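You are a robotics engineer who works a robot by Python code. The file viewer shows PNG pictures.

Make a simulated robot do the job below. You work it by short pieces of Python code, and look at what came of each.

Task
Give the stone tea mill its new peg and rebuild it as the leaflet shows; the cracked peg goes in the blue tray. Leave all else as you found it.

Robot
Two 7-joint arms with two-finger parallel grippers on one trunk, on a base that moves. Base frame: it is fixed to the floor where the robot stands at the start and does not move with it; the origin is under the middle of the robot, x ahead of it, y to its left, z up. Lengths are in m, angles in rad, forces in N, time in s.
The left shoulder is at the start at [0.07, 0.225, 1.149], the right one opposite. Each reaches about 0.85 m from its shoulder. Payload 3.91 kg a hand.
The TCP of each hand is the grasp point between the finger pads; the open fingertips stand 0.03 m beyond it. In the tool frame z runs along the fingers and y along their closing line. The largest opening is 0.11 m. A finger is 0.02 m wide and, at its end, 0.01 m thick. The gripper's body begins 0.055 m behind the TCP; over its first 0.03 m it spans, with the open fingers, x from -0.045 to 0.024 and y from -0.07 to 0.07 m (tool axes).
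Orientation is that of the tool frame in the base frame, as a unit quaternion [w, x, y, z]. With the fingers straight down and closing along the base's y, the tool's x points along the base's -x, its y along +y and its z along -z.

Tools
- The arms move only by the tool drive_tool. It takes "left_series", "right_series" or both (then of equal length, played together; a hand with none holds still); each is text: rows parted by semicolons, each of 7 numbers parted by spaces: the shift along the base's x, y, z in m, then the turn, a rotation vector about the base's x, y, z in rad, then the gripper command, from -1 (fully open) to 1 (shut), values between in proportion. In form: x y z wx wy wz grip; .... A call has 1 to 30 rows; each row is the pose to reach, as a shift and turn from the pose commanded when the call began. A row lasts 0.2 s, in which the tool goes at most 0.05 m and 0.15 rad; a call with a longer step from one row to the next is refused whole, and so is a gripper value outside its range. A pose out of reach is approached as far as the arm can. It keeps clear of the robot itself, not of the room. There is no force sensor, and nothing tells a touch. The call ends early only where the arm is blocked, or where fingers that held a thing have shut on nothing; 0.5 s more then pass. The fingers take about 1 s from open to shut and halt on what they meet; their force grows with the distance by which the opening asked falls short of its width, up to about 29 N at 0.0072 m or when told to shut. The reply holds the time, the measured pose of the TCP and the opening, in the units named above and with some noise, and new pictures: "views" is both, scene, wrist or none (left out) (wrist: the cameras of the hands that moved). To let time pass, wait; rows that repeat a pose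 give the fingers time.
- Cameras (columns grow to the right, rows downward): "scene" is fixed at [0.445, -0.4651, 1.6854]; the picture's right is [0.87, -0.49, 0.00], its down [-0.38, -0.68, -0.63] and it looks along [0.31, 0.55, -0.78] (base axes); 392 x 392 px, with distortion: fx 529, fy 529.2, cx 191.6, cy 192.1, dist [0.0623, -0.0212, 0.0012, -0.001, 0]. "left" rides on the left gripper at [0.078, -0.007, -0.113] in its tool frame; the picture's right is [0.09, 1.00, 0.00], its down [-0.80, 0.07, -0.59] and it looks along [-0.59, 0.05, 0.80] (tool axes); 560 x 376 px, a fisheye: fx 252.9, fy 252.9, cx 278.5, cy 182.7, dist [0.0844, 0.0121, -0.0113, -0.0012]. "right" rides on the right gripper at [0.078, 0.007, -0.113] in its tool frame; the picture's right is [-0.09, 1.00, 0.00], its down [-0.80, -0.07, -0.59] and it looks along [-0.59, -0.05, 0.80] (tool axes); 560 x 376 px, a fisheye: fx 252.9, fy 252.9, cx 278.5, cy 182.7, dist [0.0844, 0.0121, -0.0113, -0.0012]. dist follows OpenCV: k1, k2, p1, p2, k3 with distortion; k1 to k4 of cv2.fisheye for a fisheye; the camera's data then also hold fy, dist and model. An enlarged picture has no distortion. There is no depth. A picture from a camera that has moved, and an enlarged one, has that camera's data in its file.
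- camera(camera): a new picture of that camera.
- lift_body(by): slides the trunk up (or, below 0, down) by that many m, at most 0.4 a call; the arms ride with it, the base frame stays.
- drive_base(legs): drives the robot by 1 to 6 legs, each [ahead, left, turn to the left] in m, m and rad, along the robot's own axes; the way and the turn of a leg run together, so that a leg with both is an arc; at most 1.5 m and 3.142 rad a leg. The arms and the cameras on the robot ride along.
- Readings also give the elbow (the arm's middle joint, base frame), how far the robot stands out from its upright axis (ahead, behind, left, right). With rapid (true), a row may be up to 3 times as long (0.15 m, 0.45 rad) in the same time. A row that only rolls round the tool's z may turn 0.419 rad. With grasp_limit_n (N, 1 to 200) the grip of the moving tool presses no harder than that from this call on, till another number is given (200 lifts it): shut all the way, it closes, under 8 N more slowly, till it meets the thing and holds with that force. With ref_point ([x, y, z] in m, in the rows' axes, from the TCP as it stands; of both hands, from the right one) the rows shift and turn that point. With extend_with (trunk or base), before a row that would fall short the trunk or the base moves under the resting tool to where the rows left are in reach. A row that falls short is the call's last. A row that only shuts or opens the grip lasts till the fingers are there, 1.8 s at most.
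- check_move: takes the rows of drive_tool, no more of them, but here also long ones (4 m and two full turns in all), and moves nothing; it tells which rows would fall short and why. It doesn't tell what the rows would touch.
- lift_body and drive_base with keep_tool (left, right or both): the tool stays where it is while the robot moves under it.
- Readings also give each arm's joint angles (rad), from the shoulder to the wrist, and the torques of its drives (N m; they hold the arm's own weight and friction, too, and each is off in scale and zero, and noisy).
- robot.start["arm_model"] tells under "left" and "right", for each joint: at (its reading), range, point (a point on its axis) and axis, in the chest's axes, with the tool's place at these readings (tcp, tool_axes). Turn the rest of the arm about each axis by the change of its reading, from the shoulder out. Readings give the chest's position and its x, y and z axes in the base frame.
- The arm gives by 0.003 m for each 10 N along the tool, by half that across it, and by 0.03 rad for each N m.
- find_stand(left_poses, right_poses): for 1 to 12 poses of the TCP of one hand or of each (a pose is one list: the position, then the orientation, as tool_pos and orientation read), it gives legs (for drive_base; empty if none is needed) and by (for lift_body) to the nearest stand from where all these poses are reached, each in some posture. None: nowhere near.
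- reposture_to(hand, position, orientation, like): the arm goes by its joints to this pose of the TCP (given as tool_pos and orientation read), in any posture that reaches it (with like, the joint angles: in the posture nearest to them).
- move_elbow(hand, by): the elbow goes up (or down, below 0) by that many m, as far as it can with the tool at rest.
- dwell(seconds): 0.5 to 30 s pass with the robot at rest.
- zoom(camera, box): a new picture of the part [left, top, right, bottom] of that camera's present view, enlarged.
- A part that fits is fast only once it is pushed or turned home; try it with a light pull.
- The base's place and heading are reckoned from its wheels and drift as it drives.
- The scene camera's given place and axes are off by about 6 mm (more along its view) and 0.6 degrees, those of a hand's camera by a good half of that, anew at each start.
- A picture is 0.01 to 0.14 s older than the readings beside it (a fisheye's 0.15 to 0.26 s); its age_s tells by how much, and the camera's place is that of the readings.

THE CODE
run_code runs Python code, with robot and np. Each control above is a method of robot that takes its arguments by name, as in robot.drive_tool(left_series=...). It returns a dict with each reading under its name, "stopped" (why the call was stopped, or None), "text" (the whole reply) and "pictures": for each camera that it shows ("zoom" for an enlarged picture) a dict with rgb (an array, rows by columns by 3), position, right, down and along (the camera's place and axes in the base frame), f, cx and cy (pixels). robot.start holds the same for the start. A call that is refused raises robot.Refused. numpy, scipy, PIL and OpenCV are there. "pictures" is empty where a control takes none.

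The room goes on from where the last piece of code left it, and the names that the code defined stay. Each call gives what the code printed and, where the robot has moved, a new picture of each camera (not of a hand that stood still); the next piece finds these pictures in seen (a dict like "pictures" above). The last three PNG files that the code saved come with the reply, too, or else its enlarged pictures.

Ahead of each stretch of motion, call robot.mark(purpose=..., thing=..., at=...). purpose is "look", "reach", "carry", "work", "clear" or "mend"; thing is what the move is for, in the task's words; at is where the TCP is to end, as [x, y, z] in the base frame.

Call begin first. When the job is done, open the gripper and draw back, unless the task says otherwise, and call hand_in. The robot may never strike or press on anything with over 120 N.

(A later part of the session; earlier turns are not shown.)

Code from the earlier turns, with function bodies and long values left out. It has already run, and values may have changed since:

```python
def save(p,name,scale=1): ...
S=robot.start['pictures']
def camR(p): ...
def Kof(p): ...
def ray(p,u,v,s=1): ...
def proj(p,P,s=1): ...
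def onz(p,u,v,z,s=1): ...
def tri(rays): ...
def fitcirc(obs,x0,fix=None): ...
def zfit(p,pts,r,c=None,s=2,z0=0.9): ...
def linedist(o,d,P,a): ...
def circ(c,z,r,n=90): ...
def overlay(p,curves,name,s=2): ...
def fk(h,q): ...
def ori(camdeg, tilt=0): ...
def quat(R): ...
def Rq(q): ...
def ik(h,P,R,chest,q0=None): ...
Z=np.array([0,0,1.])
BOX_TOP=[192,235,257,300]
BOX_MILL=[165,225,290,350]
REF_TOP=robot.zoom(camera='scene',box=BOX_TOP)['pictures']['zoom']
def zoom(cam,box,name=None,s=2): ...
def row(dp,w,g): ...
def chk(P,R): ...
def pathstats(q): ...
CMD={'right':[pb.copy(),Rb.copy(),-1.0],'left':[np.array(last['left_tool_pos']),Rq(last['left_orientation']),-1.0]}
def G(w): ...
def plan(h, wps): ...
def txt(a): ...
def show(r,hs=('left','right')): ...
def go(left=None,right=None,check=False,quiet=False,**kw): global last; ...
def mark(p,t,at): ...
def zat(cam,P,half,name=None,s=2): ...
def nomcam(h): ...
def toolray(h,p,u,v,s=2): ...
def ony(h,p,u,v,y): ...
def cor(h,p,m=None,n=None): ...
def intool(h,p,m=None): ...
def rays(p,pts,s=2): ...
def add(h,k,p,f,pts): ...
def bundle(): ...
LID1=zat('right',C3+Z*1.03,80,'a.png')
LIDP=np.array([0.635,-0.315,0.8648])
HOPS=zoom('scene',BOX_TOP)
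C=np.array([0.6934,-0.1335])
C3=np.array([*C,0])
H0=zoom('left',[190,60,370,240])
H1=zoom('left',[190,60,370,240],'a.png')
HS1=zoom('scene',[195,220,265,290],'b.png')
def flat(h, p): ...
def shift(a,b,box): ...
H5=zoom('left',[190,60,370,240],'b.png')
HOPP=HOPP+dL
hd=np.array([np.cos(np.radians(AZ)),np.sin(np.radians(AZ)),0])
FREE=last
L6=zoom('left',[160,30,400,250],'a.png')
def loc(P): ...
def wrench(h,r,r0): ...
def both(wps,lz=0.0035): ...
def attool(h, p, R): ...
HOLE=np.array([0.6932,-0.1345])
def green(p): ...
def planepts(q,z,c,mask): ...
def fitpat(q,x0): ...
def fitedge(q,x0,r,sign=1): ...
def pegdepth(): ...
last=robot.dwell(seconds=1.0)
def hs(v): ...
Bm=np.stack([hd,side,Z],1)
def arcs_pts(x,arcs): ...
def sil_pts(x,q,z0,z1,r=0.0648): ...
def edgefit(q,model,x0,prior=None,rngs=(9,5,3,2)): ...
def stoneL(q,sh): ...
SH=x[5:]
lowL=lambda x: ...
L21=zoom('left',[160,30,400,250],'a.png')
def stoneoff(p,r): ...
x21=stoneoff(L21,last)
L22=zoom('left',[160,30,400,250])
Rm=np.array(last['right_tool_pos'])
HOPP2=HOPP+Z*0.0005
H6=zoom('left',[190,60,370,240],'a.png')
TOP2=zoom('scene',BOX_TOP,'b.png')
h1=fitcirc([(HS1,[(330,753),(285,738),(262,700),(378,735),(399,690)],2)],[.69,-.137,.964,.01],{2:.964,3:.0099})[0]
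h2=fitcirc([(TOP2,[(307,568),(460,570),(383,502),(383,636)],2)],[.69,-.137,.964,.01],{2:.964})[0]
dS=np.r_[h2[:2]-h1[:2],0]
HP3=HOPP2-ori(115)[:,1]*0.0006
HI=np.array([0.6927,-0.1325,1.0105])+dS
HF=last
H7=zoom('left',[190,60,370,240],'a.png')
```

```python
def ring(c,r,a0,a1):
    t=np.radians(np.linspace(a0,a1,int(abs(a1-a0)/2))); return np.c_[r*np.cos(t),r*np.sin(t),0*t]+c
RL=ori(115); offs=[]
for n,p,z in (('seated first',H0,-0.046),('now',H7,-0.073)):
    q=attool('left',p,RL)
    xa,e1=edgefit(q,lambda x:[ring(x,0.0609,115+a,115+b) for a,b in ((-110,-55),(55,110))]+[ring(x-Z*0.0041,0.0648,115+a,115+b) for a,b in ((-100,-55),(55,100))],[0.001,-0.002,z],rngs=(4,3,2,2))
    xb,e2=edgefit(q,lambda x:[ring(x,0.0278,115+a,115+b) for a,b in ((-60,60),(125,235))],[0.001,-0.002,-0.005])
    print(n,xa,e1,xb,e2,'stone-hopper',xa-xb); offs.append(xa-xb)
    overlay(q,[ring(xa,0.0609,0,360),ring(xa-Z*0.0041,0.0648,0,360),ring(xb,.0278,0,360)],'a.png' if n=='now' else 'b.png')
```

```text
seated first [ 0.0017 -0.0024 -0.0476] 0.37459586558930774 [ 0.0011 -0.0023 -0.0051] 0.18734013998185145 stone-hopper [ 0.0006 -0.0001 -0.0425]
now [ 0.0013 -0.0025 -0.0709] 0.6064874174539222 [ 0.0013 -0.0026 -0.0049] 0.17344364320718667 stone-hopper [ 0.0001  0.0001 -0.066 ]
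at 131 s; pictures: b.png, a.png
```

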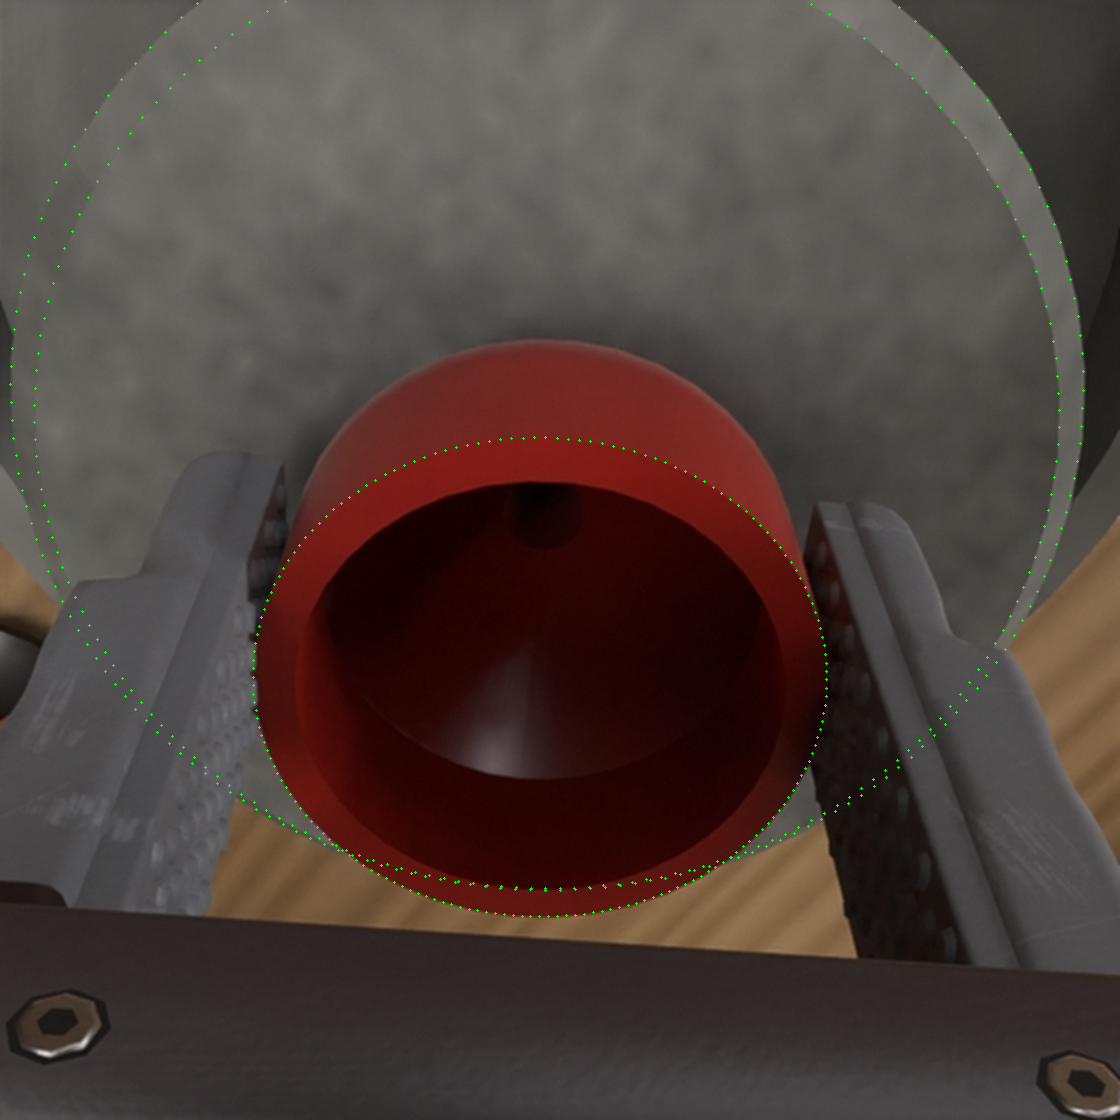

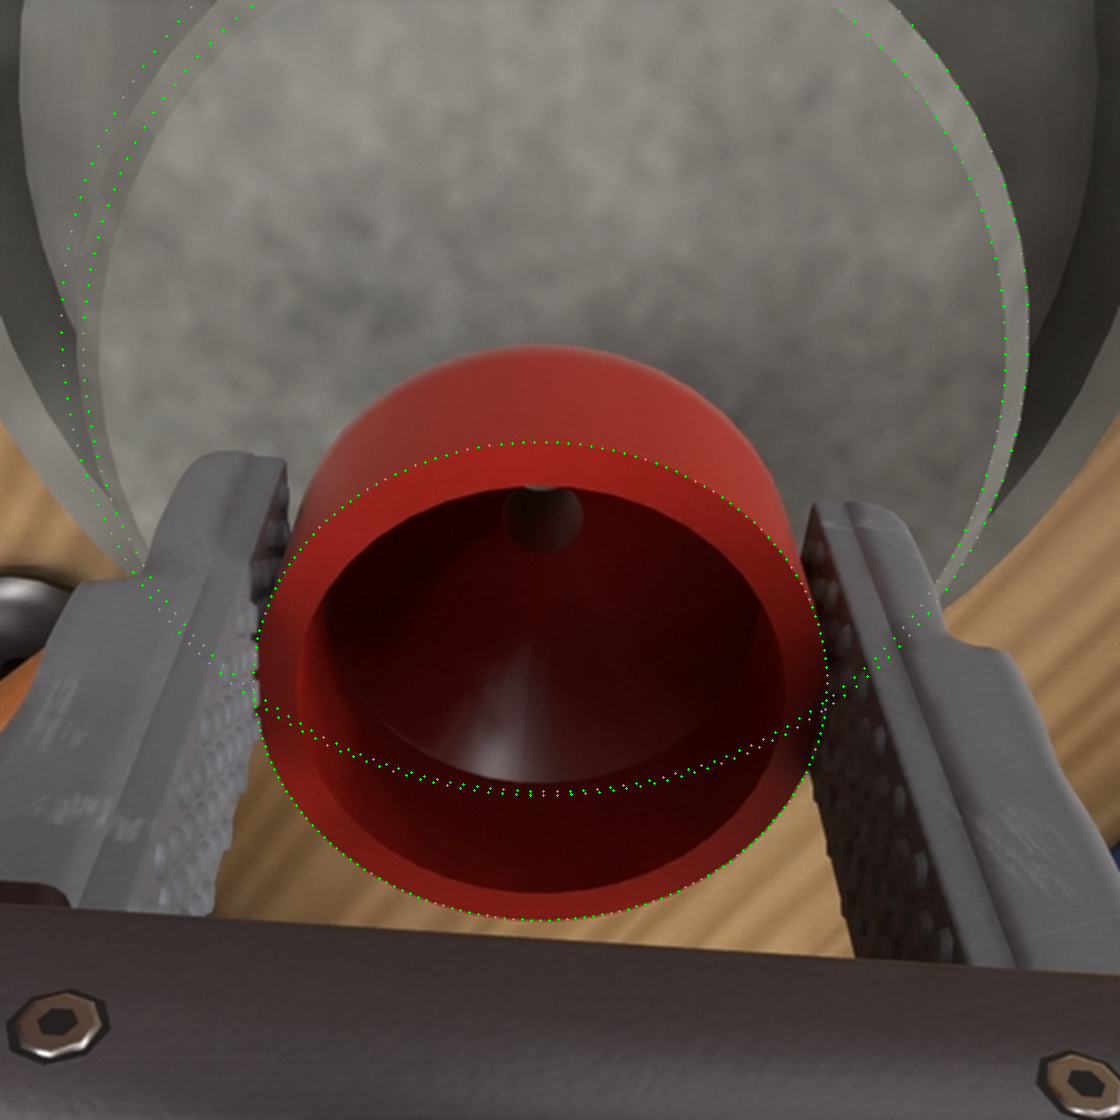

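```python
q=attool('left',H7,RL)
x0,e=fitcirc([(q,[(99,350),(120,205),(190,82),(275,3),(120,495),(1005,350),(975,175),(905,60),(985,500)],2)],[0,0,-.075,.061],{3:.0609}); print(x0,e)
xa,e1=edgefit(q,lambda x:[ring(x,0.0609,115+a,115+b) for a,b in ((-110,-55),(55,110))]+[ring(x-Z*0.0041,0.0648,115+a,115+b) for a,b in ((-100,-55),(55,100))],x0[:3],rngs=(3,2,2))
d=(xa-xb)-offs[0]*[0.5,0.5,1]; print(xa,e1,d)
assert np.abs(d[:2]).max()<0.003
HI=HI+[d[0],d[1],0]; HI[2]=CMD['left'][0][2]+d[2]
mark('work','hopper of the mill',HI)
go(left=[(3,HI+Z*0.019,None,1),(9,HI,None,1),(11,HI-Z*0.006,None,1),(13,HI-Z*0.006,None,1)]); print(wrench('left',last,HF))
H8=zoom('left',[190,60,370,240],'a.png'); print('in hand',shift(H7,H8,(150,200,400,450)))
def hopdepth(p):
    q=attool('left',p,RL)
    xa,e1=edgefit(q,lambda x:[ring(x,0.0609,115+a,115+b) for a,b in ((-110,-55),(55,110))]+[ring(x-Z*0.0041,0.0648,115+a,115+b) for a,b in ((-100,-55),(55,100))],[0.0017,-0.0026,0.9624-last['left_tool_pos'][2]],rngs=(4,3,2,2))
    xb,e2=edgefit(q,lambda x:[ring(x,0.0278,115+a,115+b) for a,b in ((-60,60),(125,235))],[0.001,-0.002,-0.005]); print('stone-hopper',xa-xb,e1,e2)
hopdepth(H8)
```

```text
[ 0.0025 -0.0023 -0.0725  0.0609] 0.0007690097420022662
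[ 0.0027 -0.0028 -0.0738] 0.22583416965037223 [ 0.0011 -0.0002 -0.0264]
t 133.2 stopped None
  left [ 0.6913 -0.1321  1.0107] err [-0.0011  0.0012  0.0056] rot [-0.001 -0.002  0.   ] gap 0.055 
    q [2.213, -0.126, -1.998, 1.353, -1.206, 0.726, 1.909] tau [10.26, 1.27, 4.04, -4.82, 0.99, -0.52, 0.09]
(array([-4.7, -4.2, 14.4]), array([ 0.06, -0.6 ,  0.06]))
in hand (array([0.3601, 0.2233], dtype=float32), 0.979)
stone-hopper [-0.0002  0.0004 -0.0423] 0.3997100021983586 0.1887636968336181
at 133 s; pictures: scene, left, a.png
```

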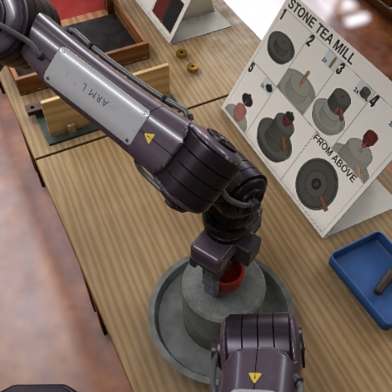

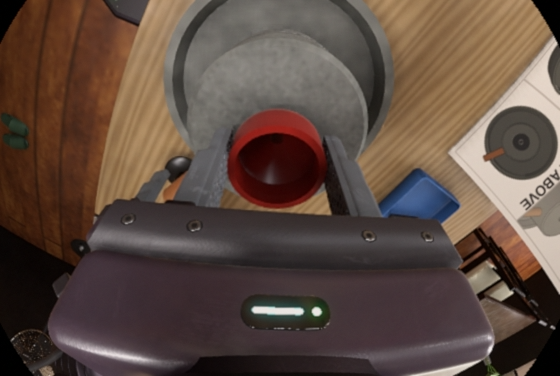

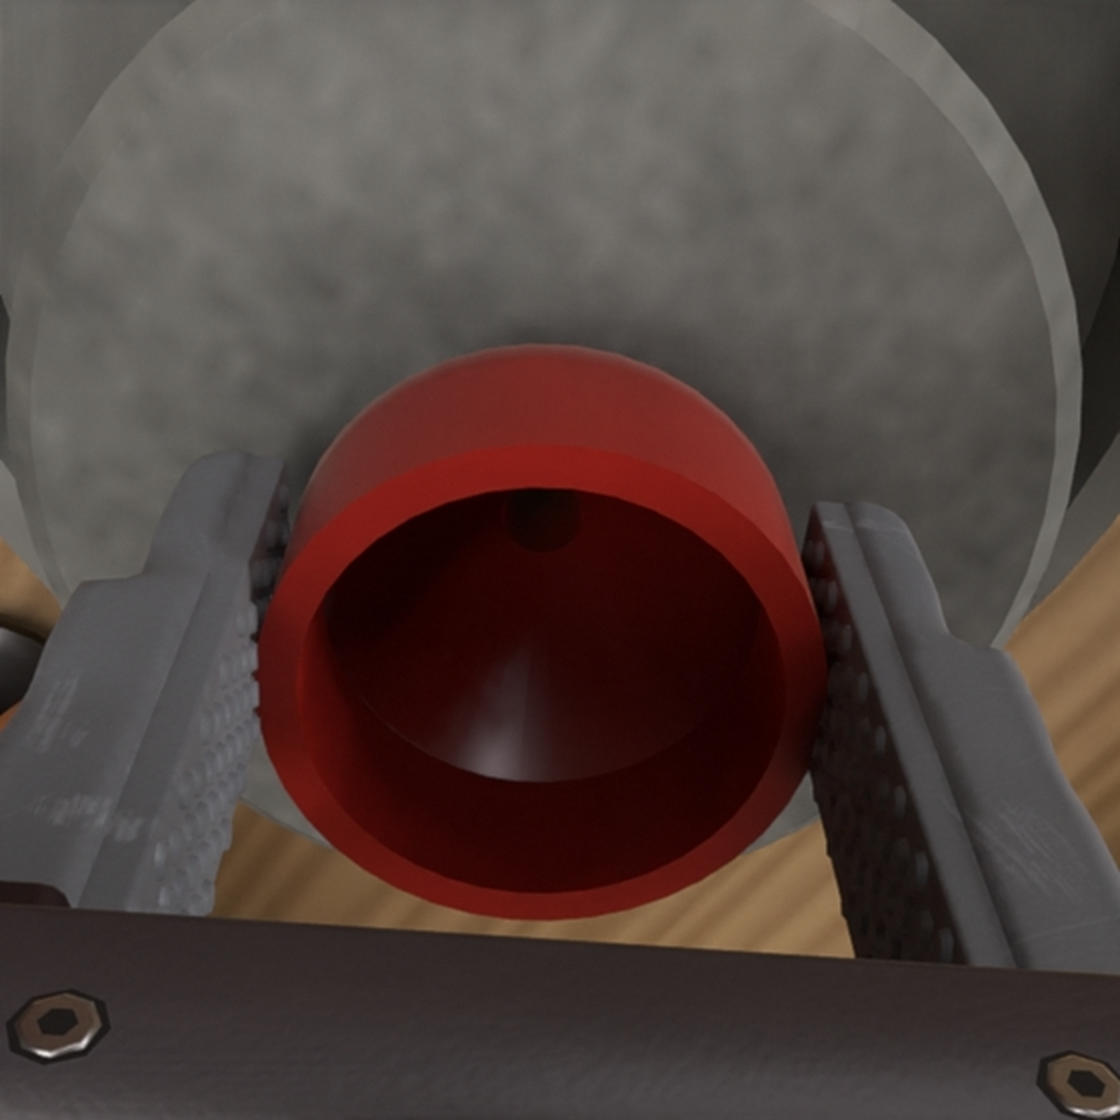

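```python
HSEAT=np.array([0.6917,-0.1326,1.0107])
go(left=[(2,HSEAT-Z*0.001,None,1),(3,HSEAT+Z*0.0015,None,1),(6,HSEAT+Z*0.0015,None,1)]); print(wrench('left',last,HF))
H9=zoom('left',[190,60,370,240]); hopdepth(H9)
```

```text
t 134.5 stopped None
  left [ 0.6919 -0.1321  1.0117] err [ 0.0002  0.0005 -0.0005] rot [-0.004  0.    -0.004] gap 0.0551 
    q [2.218, -0.117, -1.993, 1.361, -1.21, 0.73, 1.904] tau [15.76, 5.96, 5.6, -6.59, -0.32, -0.33, 0.21]
(array([ 0.7,  1.8, -0.3]), array([-0.42, -0.26, -0.05]))
stone-hopper [-0.0005 -0.0005 -0.0433] 0.3794692979133513 0.18372808027695323
at 135 s; pictures: scene, 293_zoom.png
```

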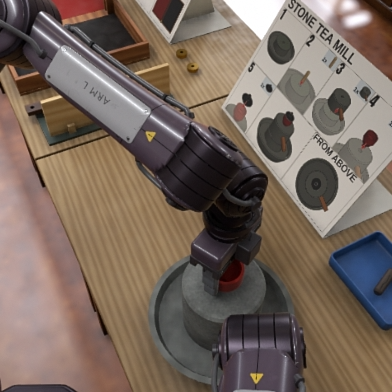

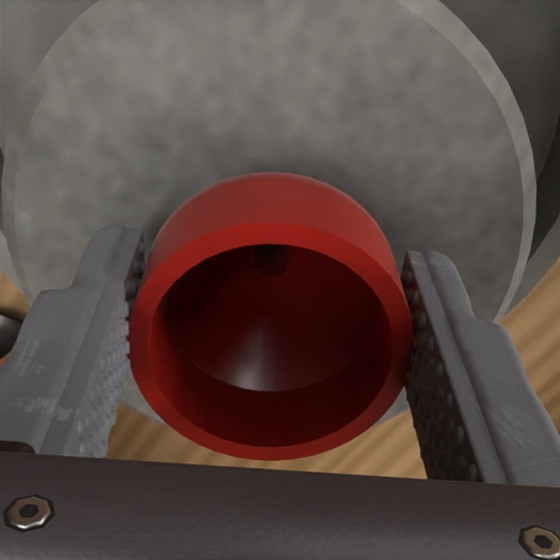

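```python
go(left=[(2,HSEAT-Z*0.002,None,1),(3,HSEAT-Z*0.001,None,G(0.056)),(4,HSEAT-Z*0.001,None,G(0.08))],quiet=True)
LREST=np.array([0.68,0.10,1.08])
mark('clear','hopper of the mill',LREST)
go(left=[(4,HSEAT+Z*0.05,None,G(0.09)),(13,LREST,ori(100,35),-1)])
TOP3=zoom('scene',BOX_TOP,'b.png'); print('hopper vs start (px)',shift(HOPS,TOP3,(85,95,320,345)))
LID3=zoom('right',[200,40,360,200]); RLD=ori(225)
def lidfit(p,z):
    q=attool('right',p,RLD); return edgefit(q,lambda x:[ring(x,0.0291,225+a,225+b) for a,b in ((-85,85),(172,188))],[0.001,0.001,z],rngs=(12,8,4,2))
x3,e=lidfit(LID3,-0.065); x1,e1=lidfit(LID1,-0.036); print(x3,e,x1,e1)
LP2=CMD['right'][0]+(x3-x1); LP2[2]=LIDP[2]; print(LP2); assert np.abs(LP2-LIDP).max()<0.004
mark('reach','lid of the mill',LP2)
go(right=[(4,LP2,None,G(0.028)),(5,LP2,None,G(0.028)),(6,LP2,None,1)],grasp_limit_n=200)
LID4=zoom('right',[200,40,360,200],'a.png')
```

```text
t 139.2 stopped None
  left [0.6803 0.1014 1.0818] err [0.0003 0.0014 0.0018] rot [0.002 0.003 0.003] gap 0.1101 
    q [2.375, 1.054, -2.033, 1.99, -0.995, 0.681, 1.368] tau [11.5, -6.33, 8.69, -4.95, 1.21, 0.03, 0.19]
hopper vs start (px) (array([-3.149 ,  1.9918], dtype=float32), 0.995)
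[ 0.0027  0.0024 -0.0685] 0.4060982046362711 [ 0.0017  0.0013 -0.037 ] 0.5344918597151764
[ 0.636  -0.3138  0.8648]
t 141.1 stopped None
  right [ 0.6371 -0.3127  0.867 ] err [0.0011 0.0011 0.0022] rot [0.    0.004 0.005] gap 0.014 
    q [2.108, 0.979, -2.292, 2.058, -1.208, 0.136, 1.784] tau [10.9, -3.22, 6.68, -0.98, -0.18, 0.02, -0.05]
at 141 s; pictures: scene, right, left, b.png, a.png
```

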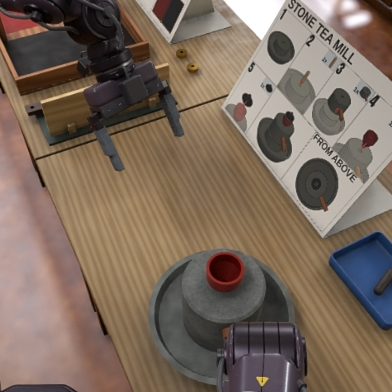

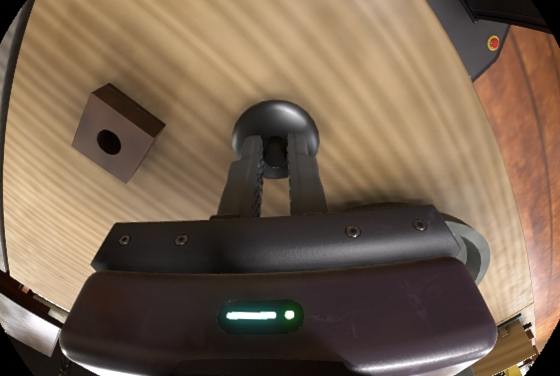

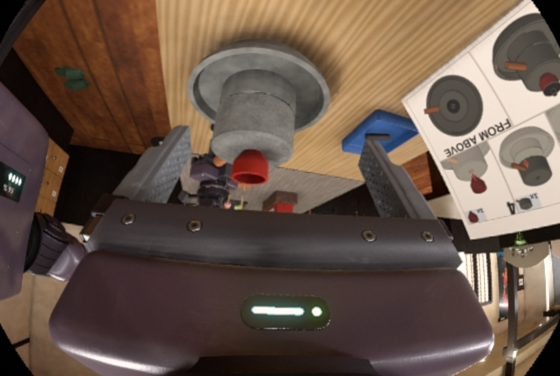

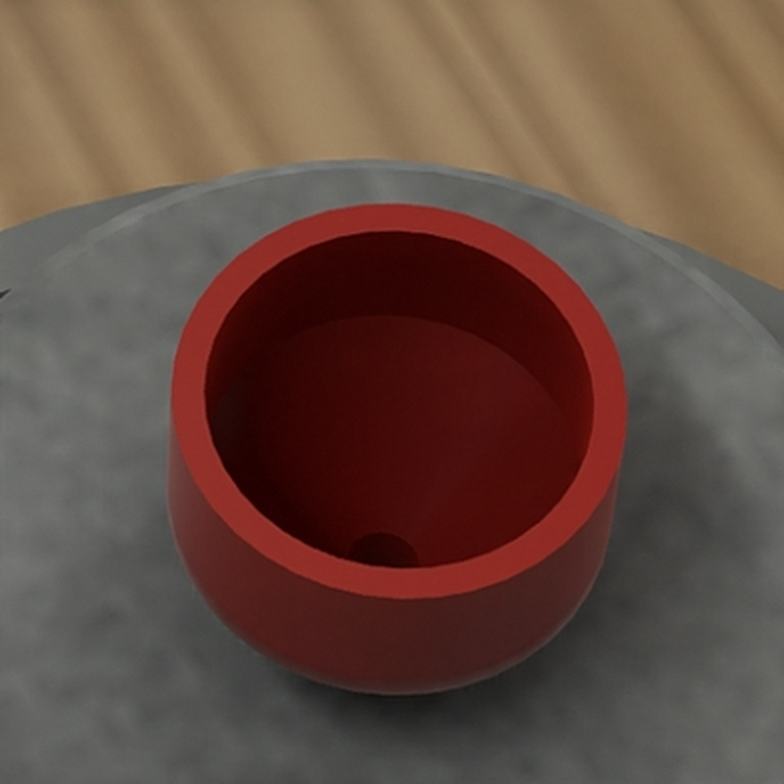

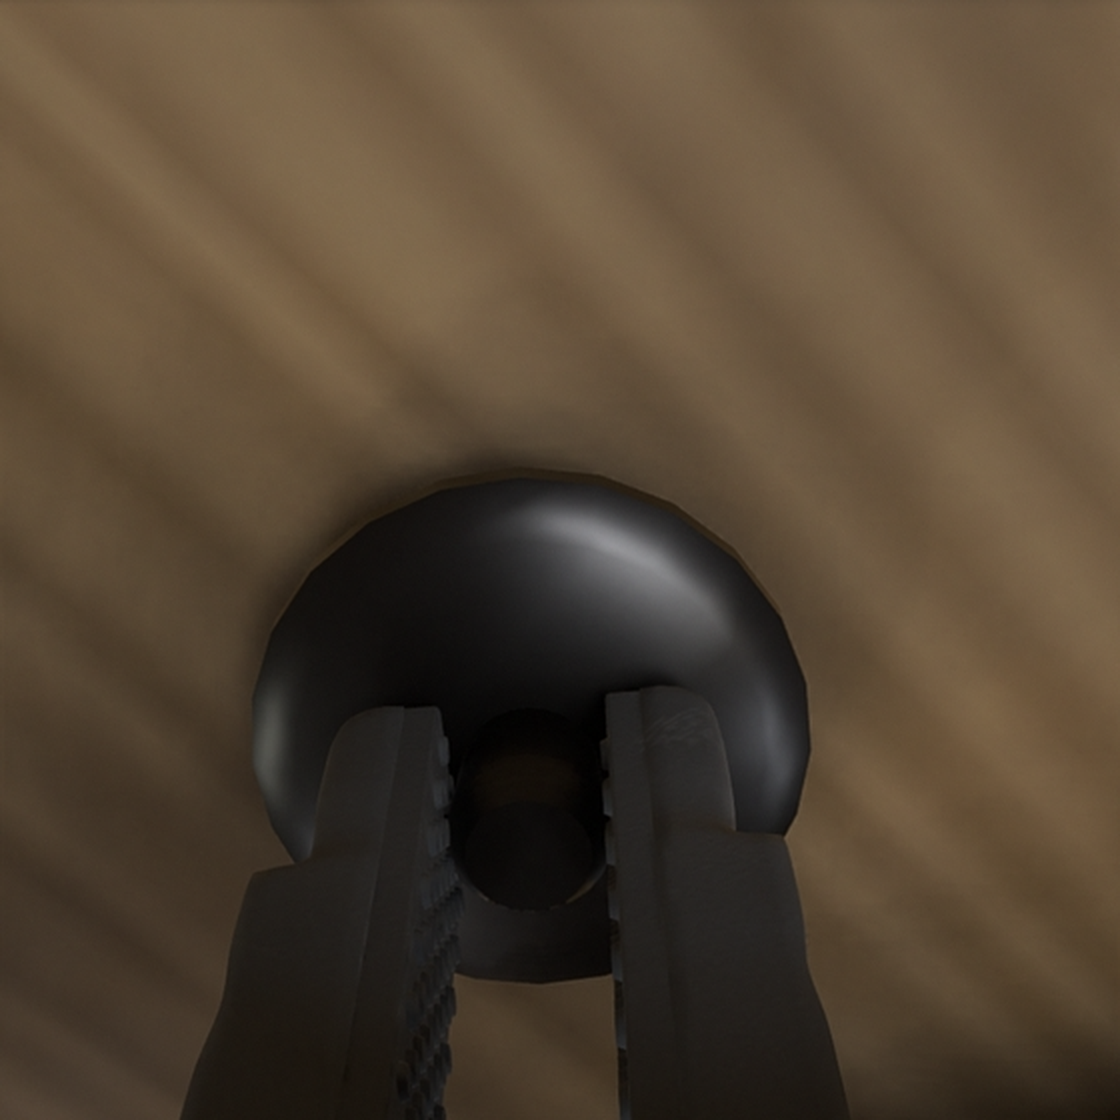

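```python
x4,e=lidfit(LID4,-0.039); print(x4,e)
LT=np.array([0.6927,-0.1350,1.0436])+[-0.001,-0.0002,0]+(x1-x4); print(LT)
mark('carry','lid of the mill',LT)
go(right=[(5,LP2+[0.004,0.008,0.15],None,1),(9,[0.665,-0.22,1.078],None,1),(13,LT+[-0.001,-0.003,0.026],None,1),(15,LT+Z*0.016,None,1),(17,LT+Z*0.016,None,1)])
LF_=last
LID5=zoom('right',[190,30,370,210],'a.png'); LID5L=zat('left',C3+Z*1.008,36,'b.png')
```

```text
[ 0.0005  0.0002 -0.0377] 0.36366736320519105
[ 0.6928 -0.1342  1.0443]
t 145.3 stopped None
  right [ 0.6926 -0.1336  1.059 ] err [-0.0002  0.0006 -0.0013] rot [0.001 0.003 0.   ] gap 0.014 
    q [2.423, 0.344, -2.119, 1.723, -1.246, 0.747, 2.066] tau [13.95, 0.85, 5.97, -5.04, -0.09, 0.01, -0.06]
at 145 s; pictures: scene, right, a.png, b.png
```

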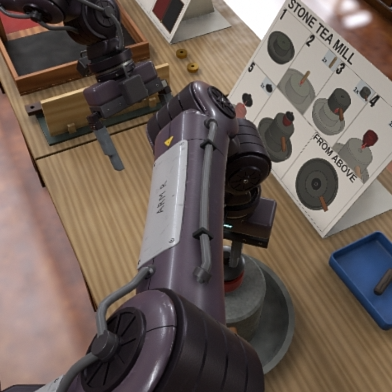

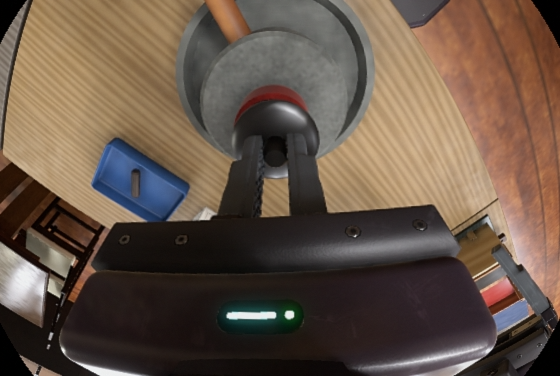

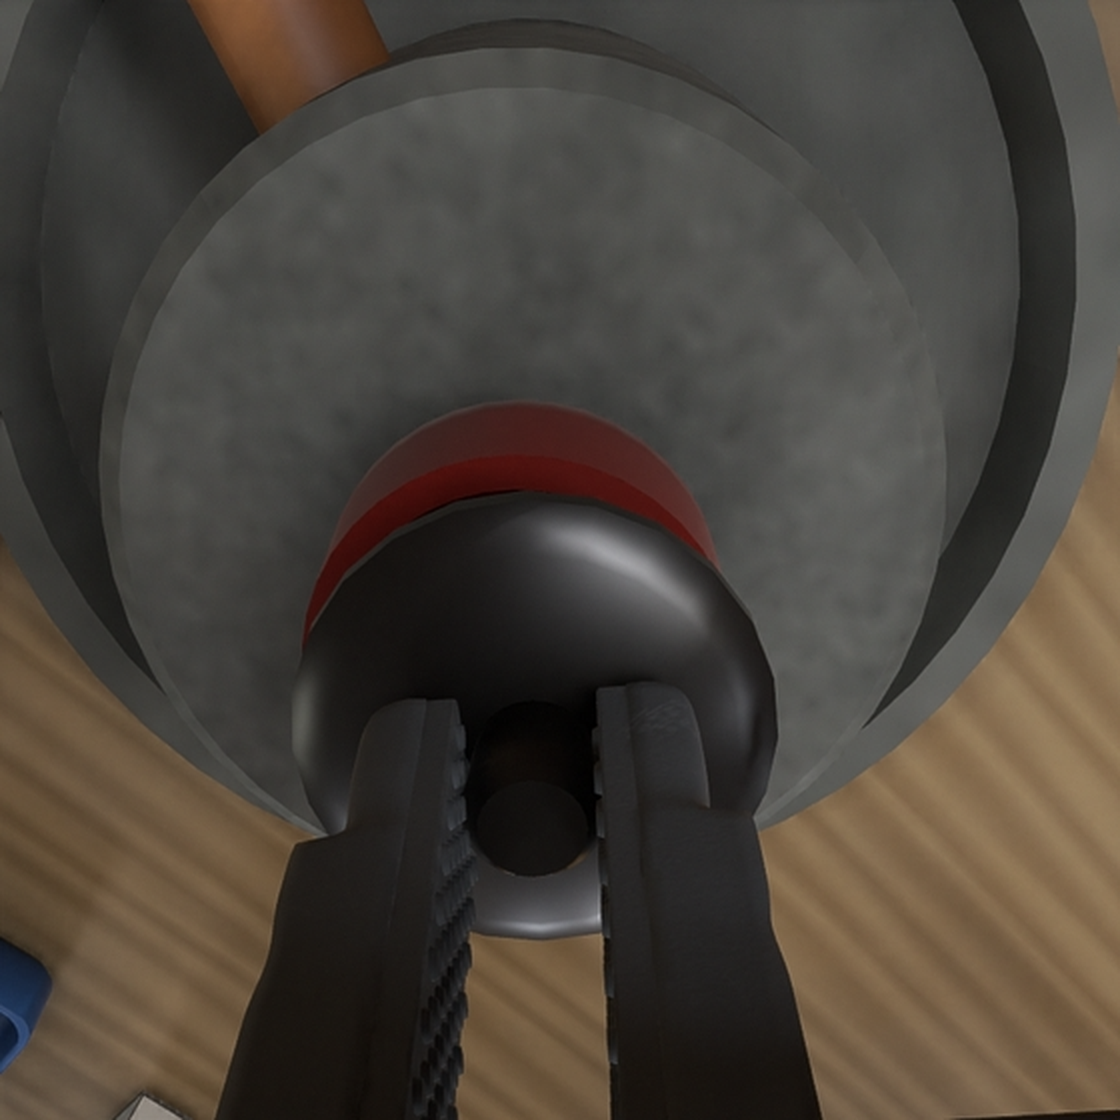

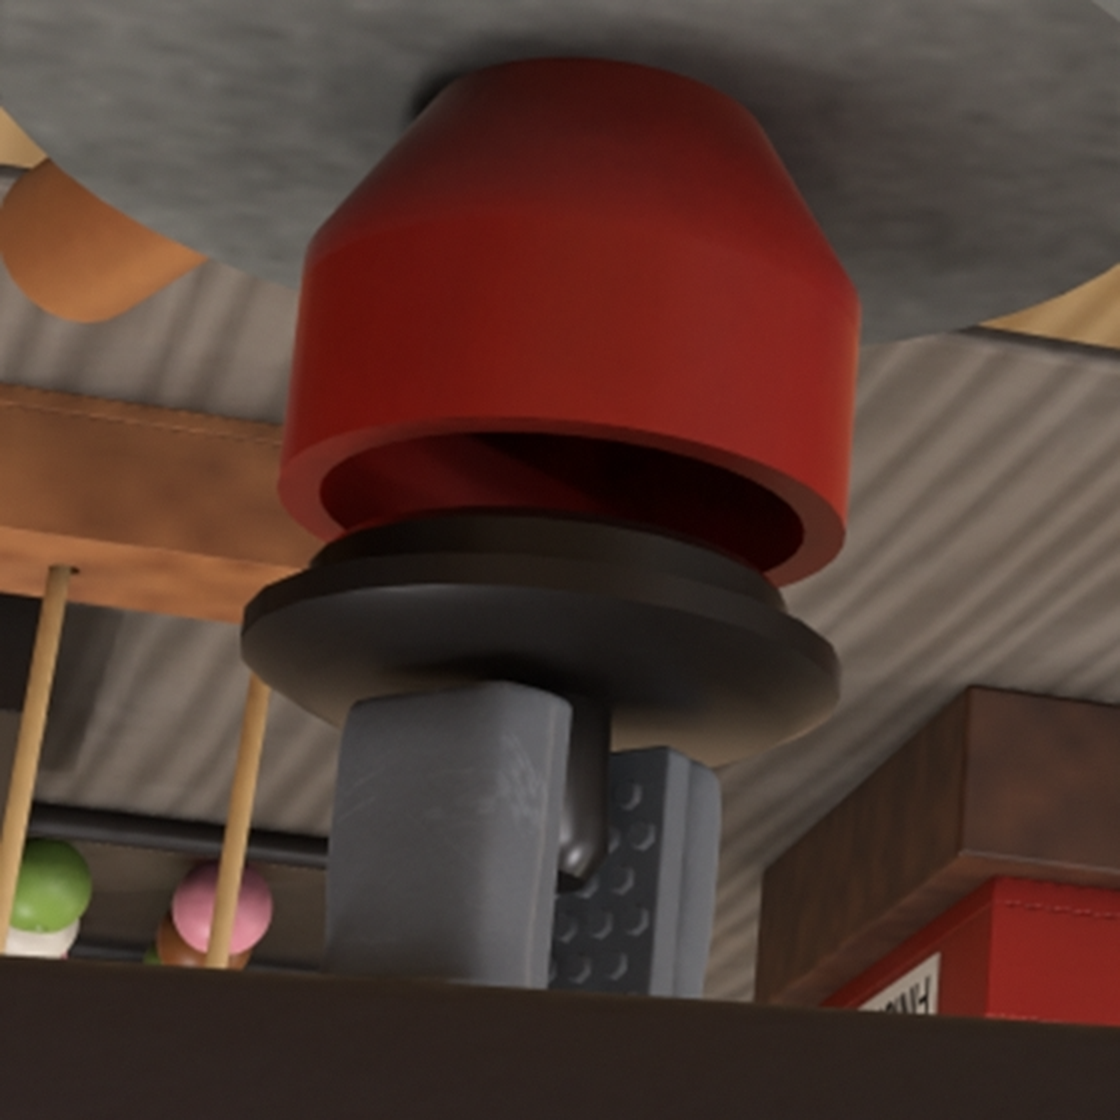

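```python
ql=cor('left',LID5L)
def az(q,pts): return np.mean([np.arctan2(*ray(q,u,v,2)[1][[1,0]]) for u,v in pts])
a_h=az(ql,[(278,482),(847,535)]); a_l=az(ql,[(241,630),(840,690)]); dist=np.linalg.norm(ql['position'][:2]-C); n1=np.array([-np.sin(a_h),np.cos(a_h)]); d1=(a_h-a_l)*dist
q=attool('right',LID5,RLD); x5,e=lidfit(LID5,-0.0377)
x0,e=fitcirc([(q,[(303,640),(325,567),(380,502),(450,465),(520,455),(600,470),(670,512),(712,562)],2)],[0,0,-.053,.028],{3:.0278})
xh5,e2=edgefit(q,lambda x:[ring(x,0.0278,225-65,225+65)],x0[:3],rngs=(3,2,2)); n2=RLD[:2,1]; d2=(xh5-x5)[:2]@n2
d=np.linalg.solve([n1,n2],[d1,d2]); print(d1,d2,d,x0,xh5-x5); assert np.abs(d).max()<0.004
LT2=LT+[d[0],d[1],0]
mark('work','lid of the mill',LT2)
go(right=[(3,LT2+Z*0.01,None,1),(8,LT2+Z*0.0005,None,1),(10,LT2-Z*0.002,None,1),(12,LT2-Z*0.002,None,1)]); print(wrench('right',last,LF_))
LID6=zoom('right',[190,30,370,210],'a.png'); LID6L=zat('left',C3+Z*1.008,36,'b.png')
```

```text
0.0006859512517733208 -0.0018843697043899998 [ 0.0009 -0.0018] [ 0.0003 -0.0023 -0.0522  0.0278] [ 0.0004 -0.0023 -0.0137]
t 147.7 stopped None
  right [ 0.6939 -0.136   1.0451] err [ 0.0002 -0.      0.0028] rot [0.001 0.003 0.   ] gap 0.014 
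    q [2.393, 0.353, -2.124, 1.733, -1.23, 0.712, 2.073] tau [11.83, 0.07, 4.96, -4.31, 0.23, -0.36, -0.01]
(array([ 1.9, -1. ,  6.1]), array([-0.15,  0.03,  0.05]))
at 148 s; pictures: scene, right, a.png, b.png
```

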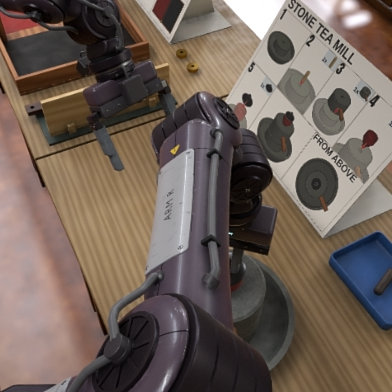

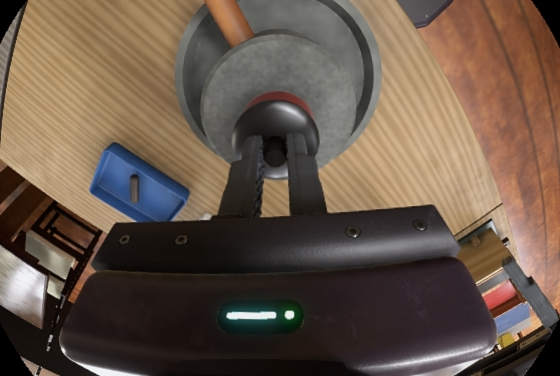

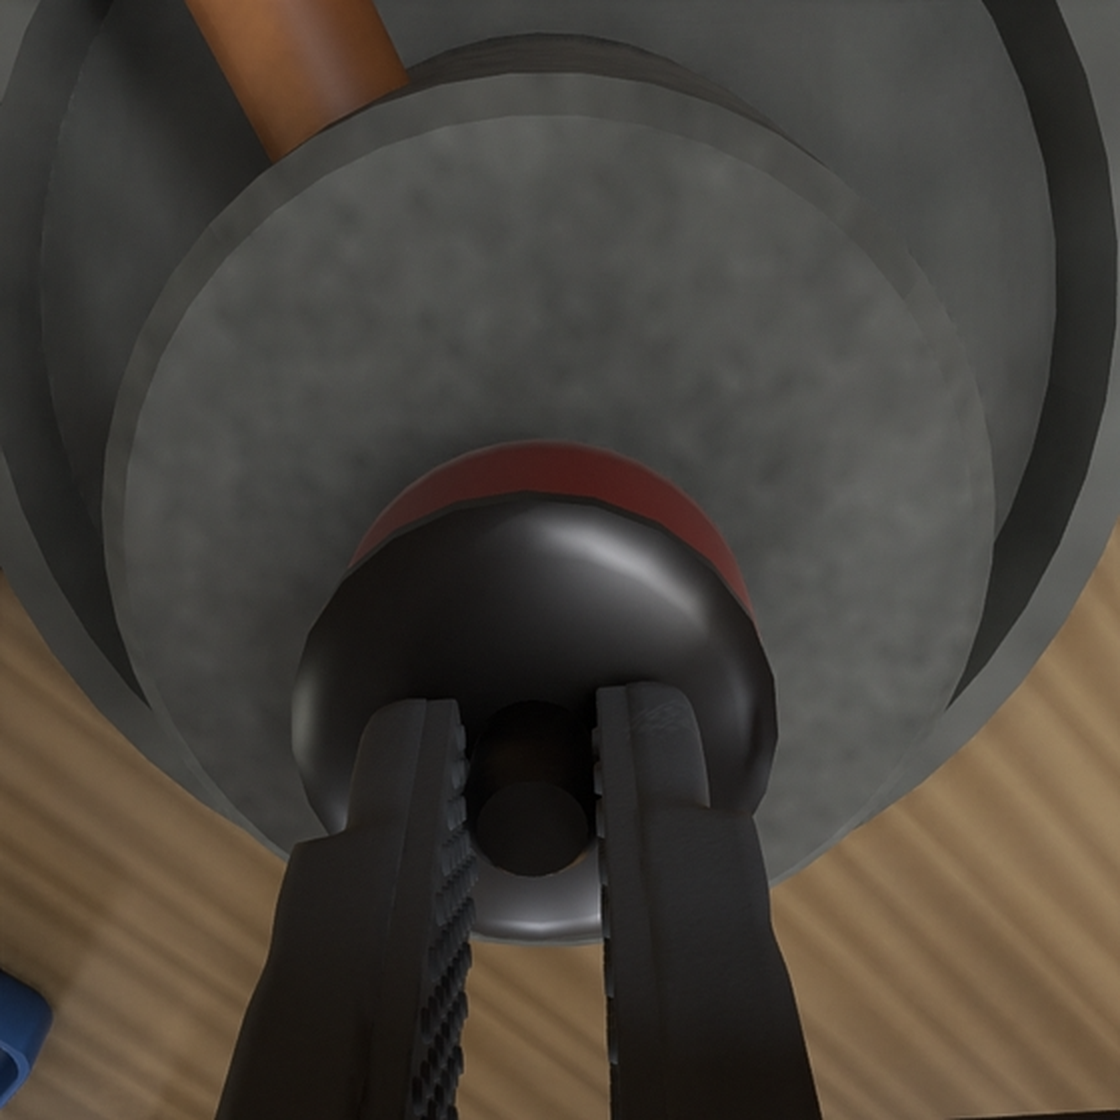

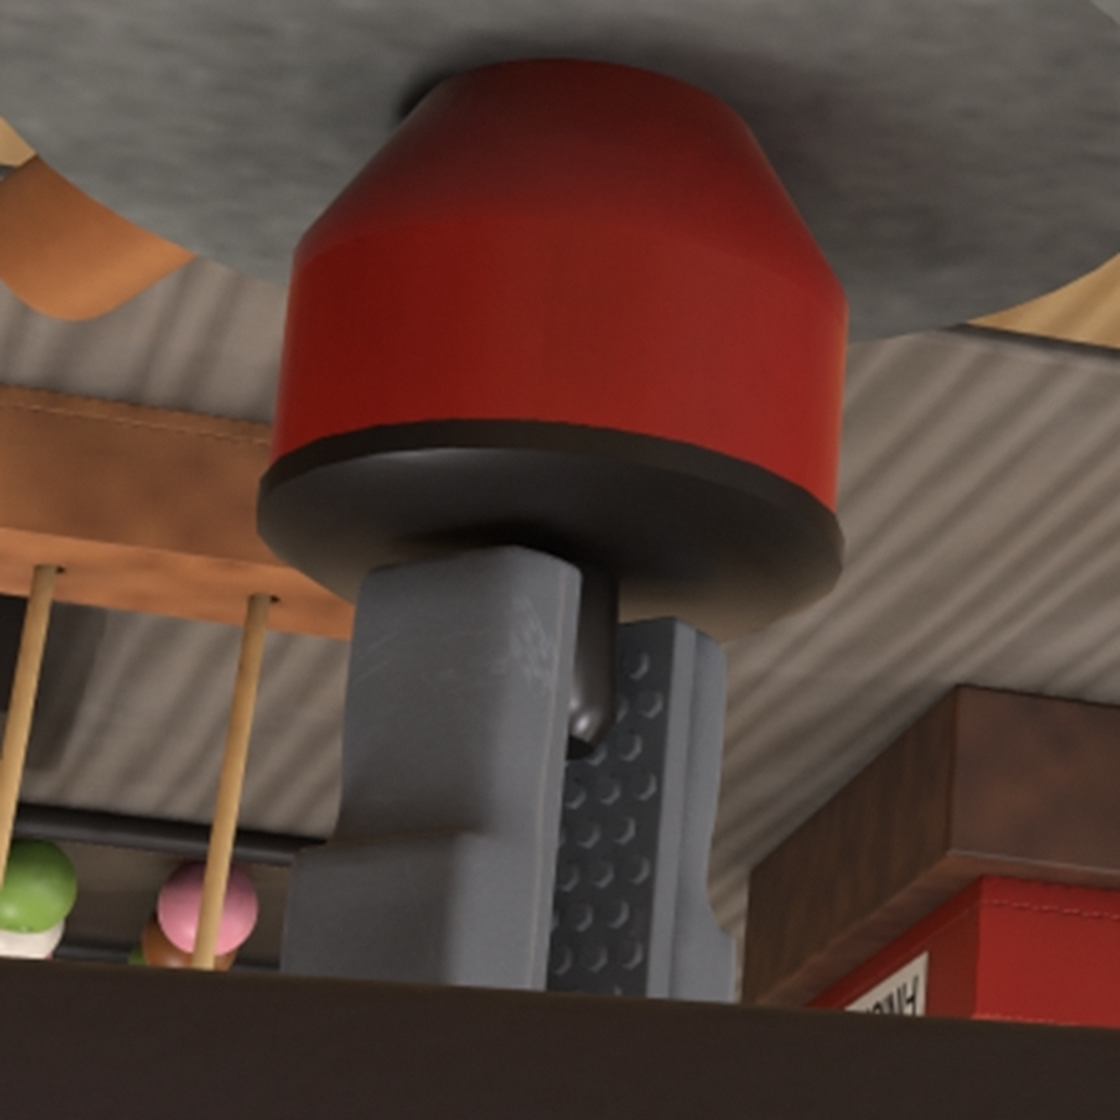

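```python
go(right=[(2,LT2-Z*0.0055,None,1),(3,LT2-Z*0.0055,None,1),(5,LT2+Z*0.0003,None,1),(6,LT2+Z*0.0003,None,G(0.045))],quiet=True)
RREST=np.array([0.70,-0.40,1.05])
mark('clear','lid of the mill',RREST)
go(right=[(4,LT2+Z*0.04,None,G(0.08)),(14,RREST,ori(235,25),-1)])
last=robot.dwell(seconds=1.0); show(last)
FIN=zoom('scene',[140,232,300,392],'a.png'); FT=zoom('scene',BOX_TOP); print('lid vs start (px)',shift(REF_TOP,FT,(85,90,325,345)))
zoom('left',[175,30,425,215],'b.png'); zoom('scene',[292,228,392,328],'c.png')
```

```text
t 153.6 stopped None
  right [ 0.6988 -0.3996  1.0514] err [-0.0012  0.0004  0.0014] rot [-0.002  0.003  0.002] gap 0.1099 
    q [2.611, 1.279, -2.325, 1.785, -1.363, 0.513, 1.147] tau [9.32, -10.46, 8.79, -2.28, 0.77, 0.1, 0.0]
t 154.6 stopped None
  left [0.6803 0.1011 1.0823] err [0.0003 0.0011 0.0023] rot [ 0.002 -0.     0.004] gap 0.1101 
    q [2.374, 1.054, -2.033, 1.99, -0.993, 0.679, 1.367] tau [11.88, -5.82, 8.53, -4.78, 1.13, 0.03, 0.18]
  right [ 0.6988 -0.3996  1.0513] err [-0.0012  0.0004  0.0013] rot [-0.001  0.002  0.002] gap 0.1099 
    q [2.611, 1.279, -2.325, 1.785, -1.363, 0.513, 1.147] tau [9.61, -9.87, 8.67, -2.19, 0.68, 0.13, -0.05]
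lid vs start (px) (array([1.7608, 8.0186], dtype=float32), 0.971)
at 155 s; pictures: scene, right, a.png, b.png, c.png
```

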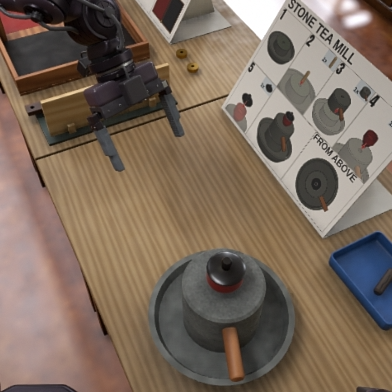

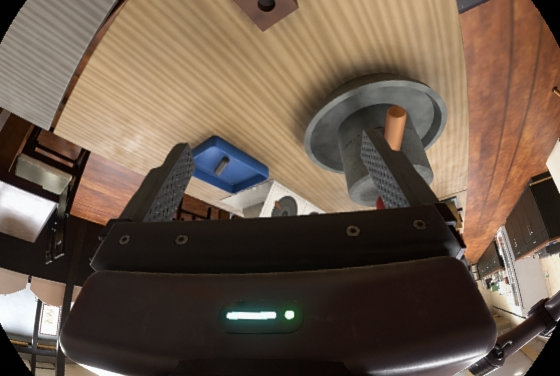

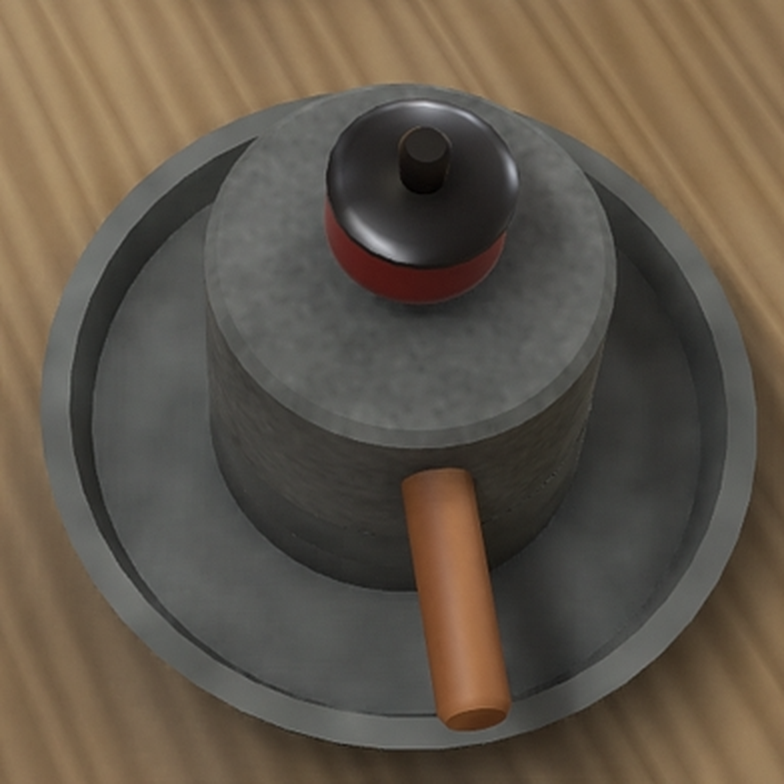

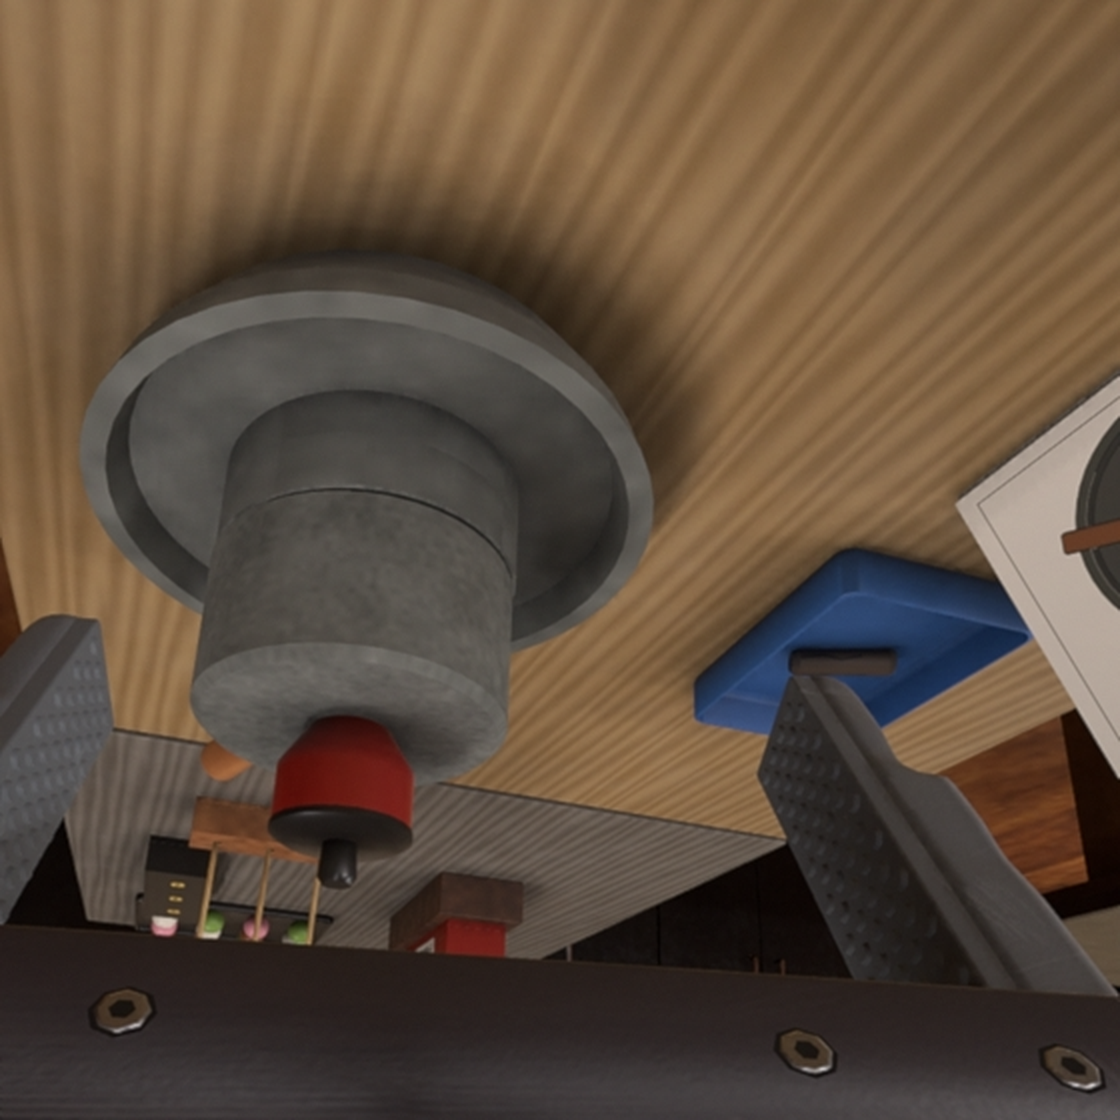

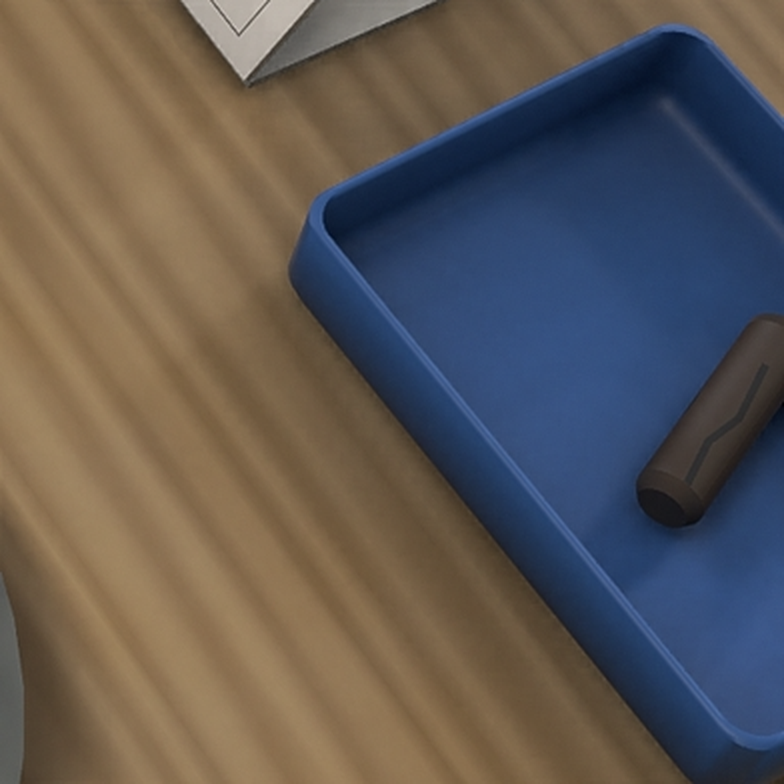

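```python
zat('left',C3+Z*0.995,36,'a.png'); save(np.concatenate([REF_TOP['rgb'],FT['rgb']],1),'b.png',1.6)
save(np.concatenate([S['scene']['rgb'],robot.camera(camera='scene')['pictures']['scene']['rgb']],1),'c.png',1.6)
```

```text
at 155 s; pictures: a.png, b.png, c.png
```

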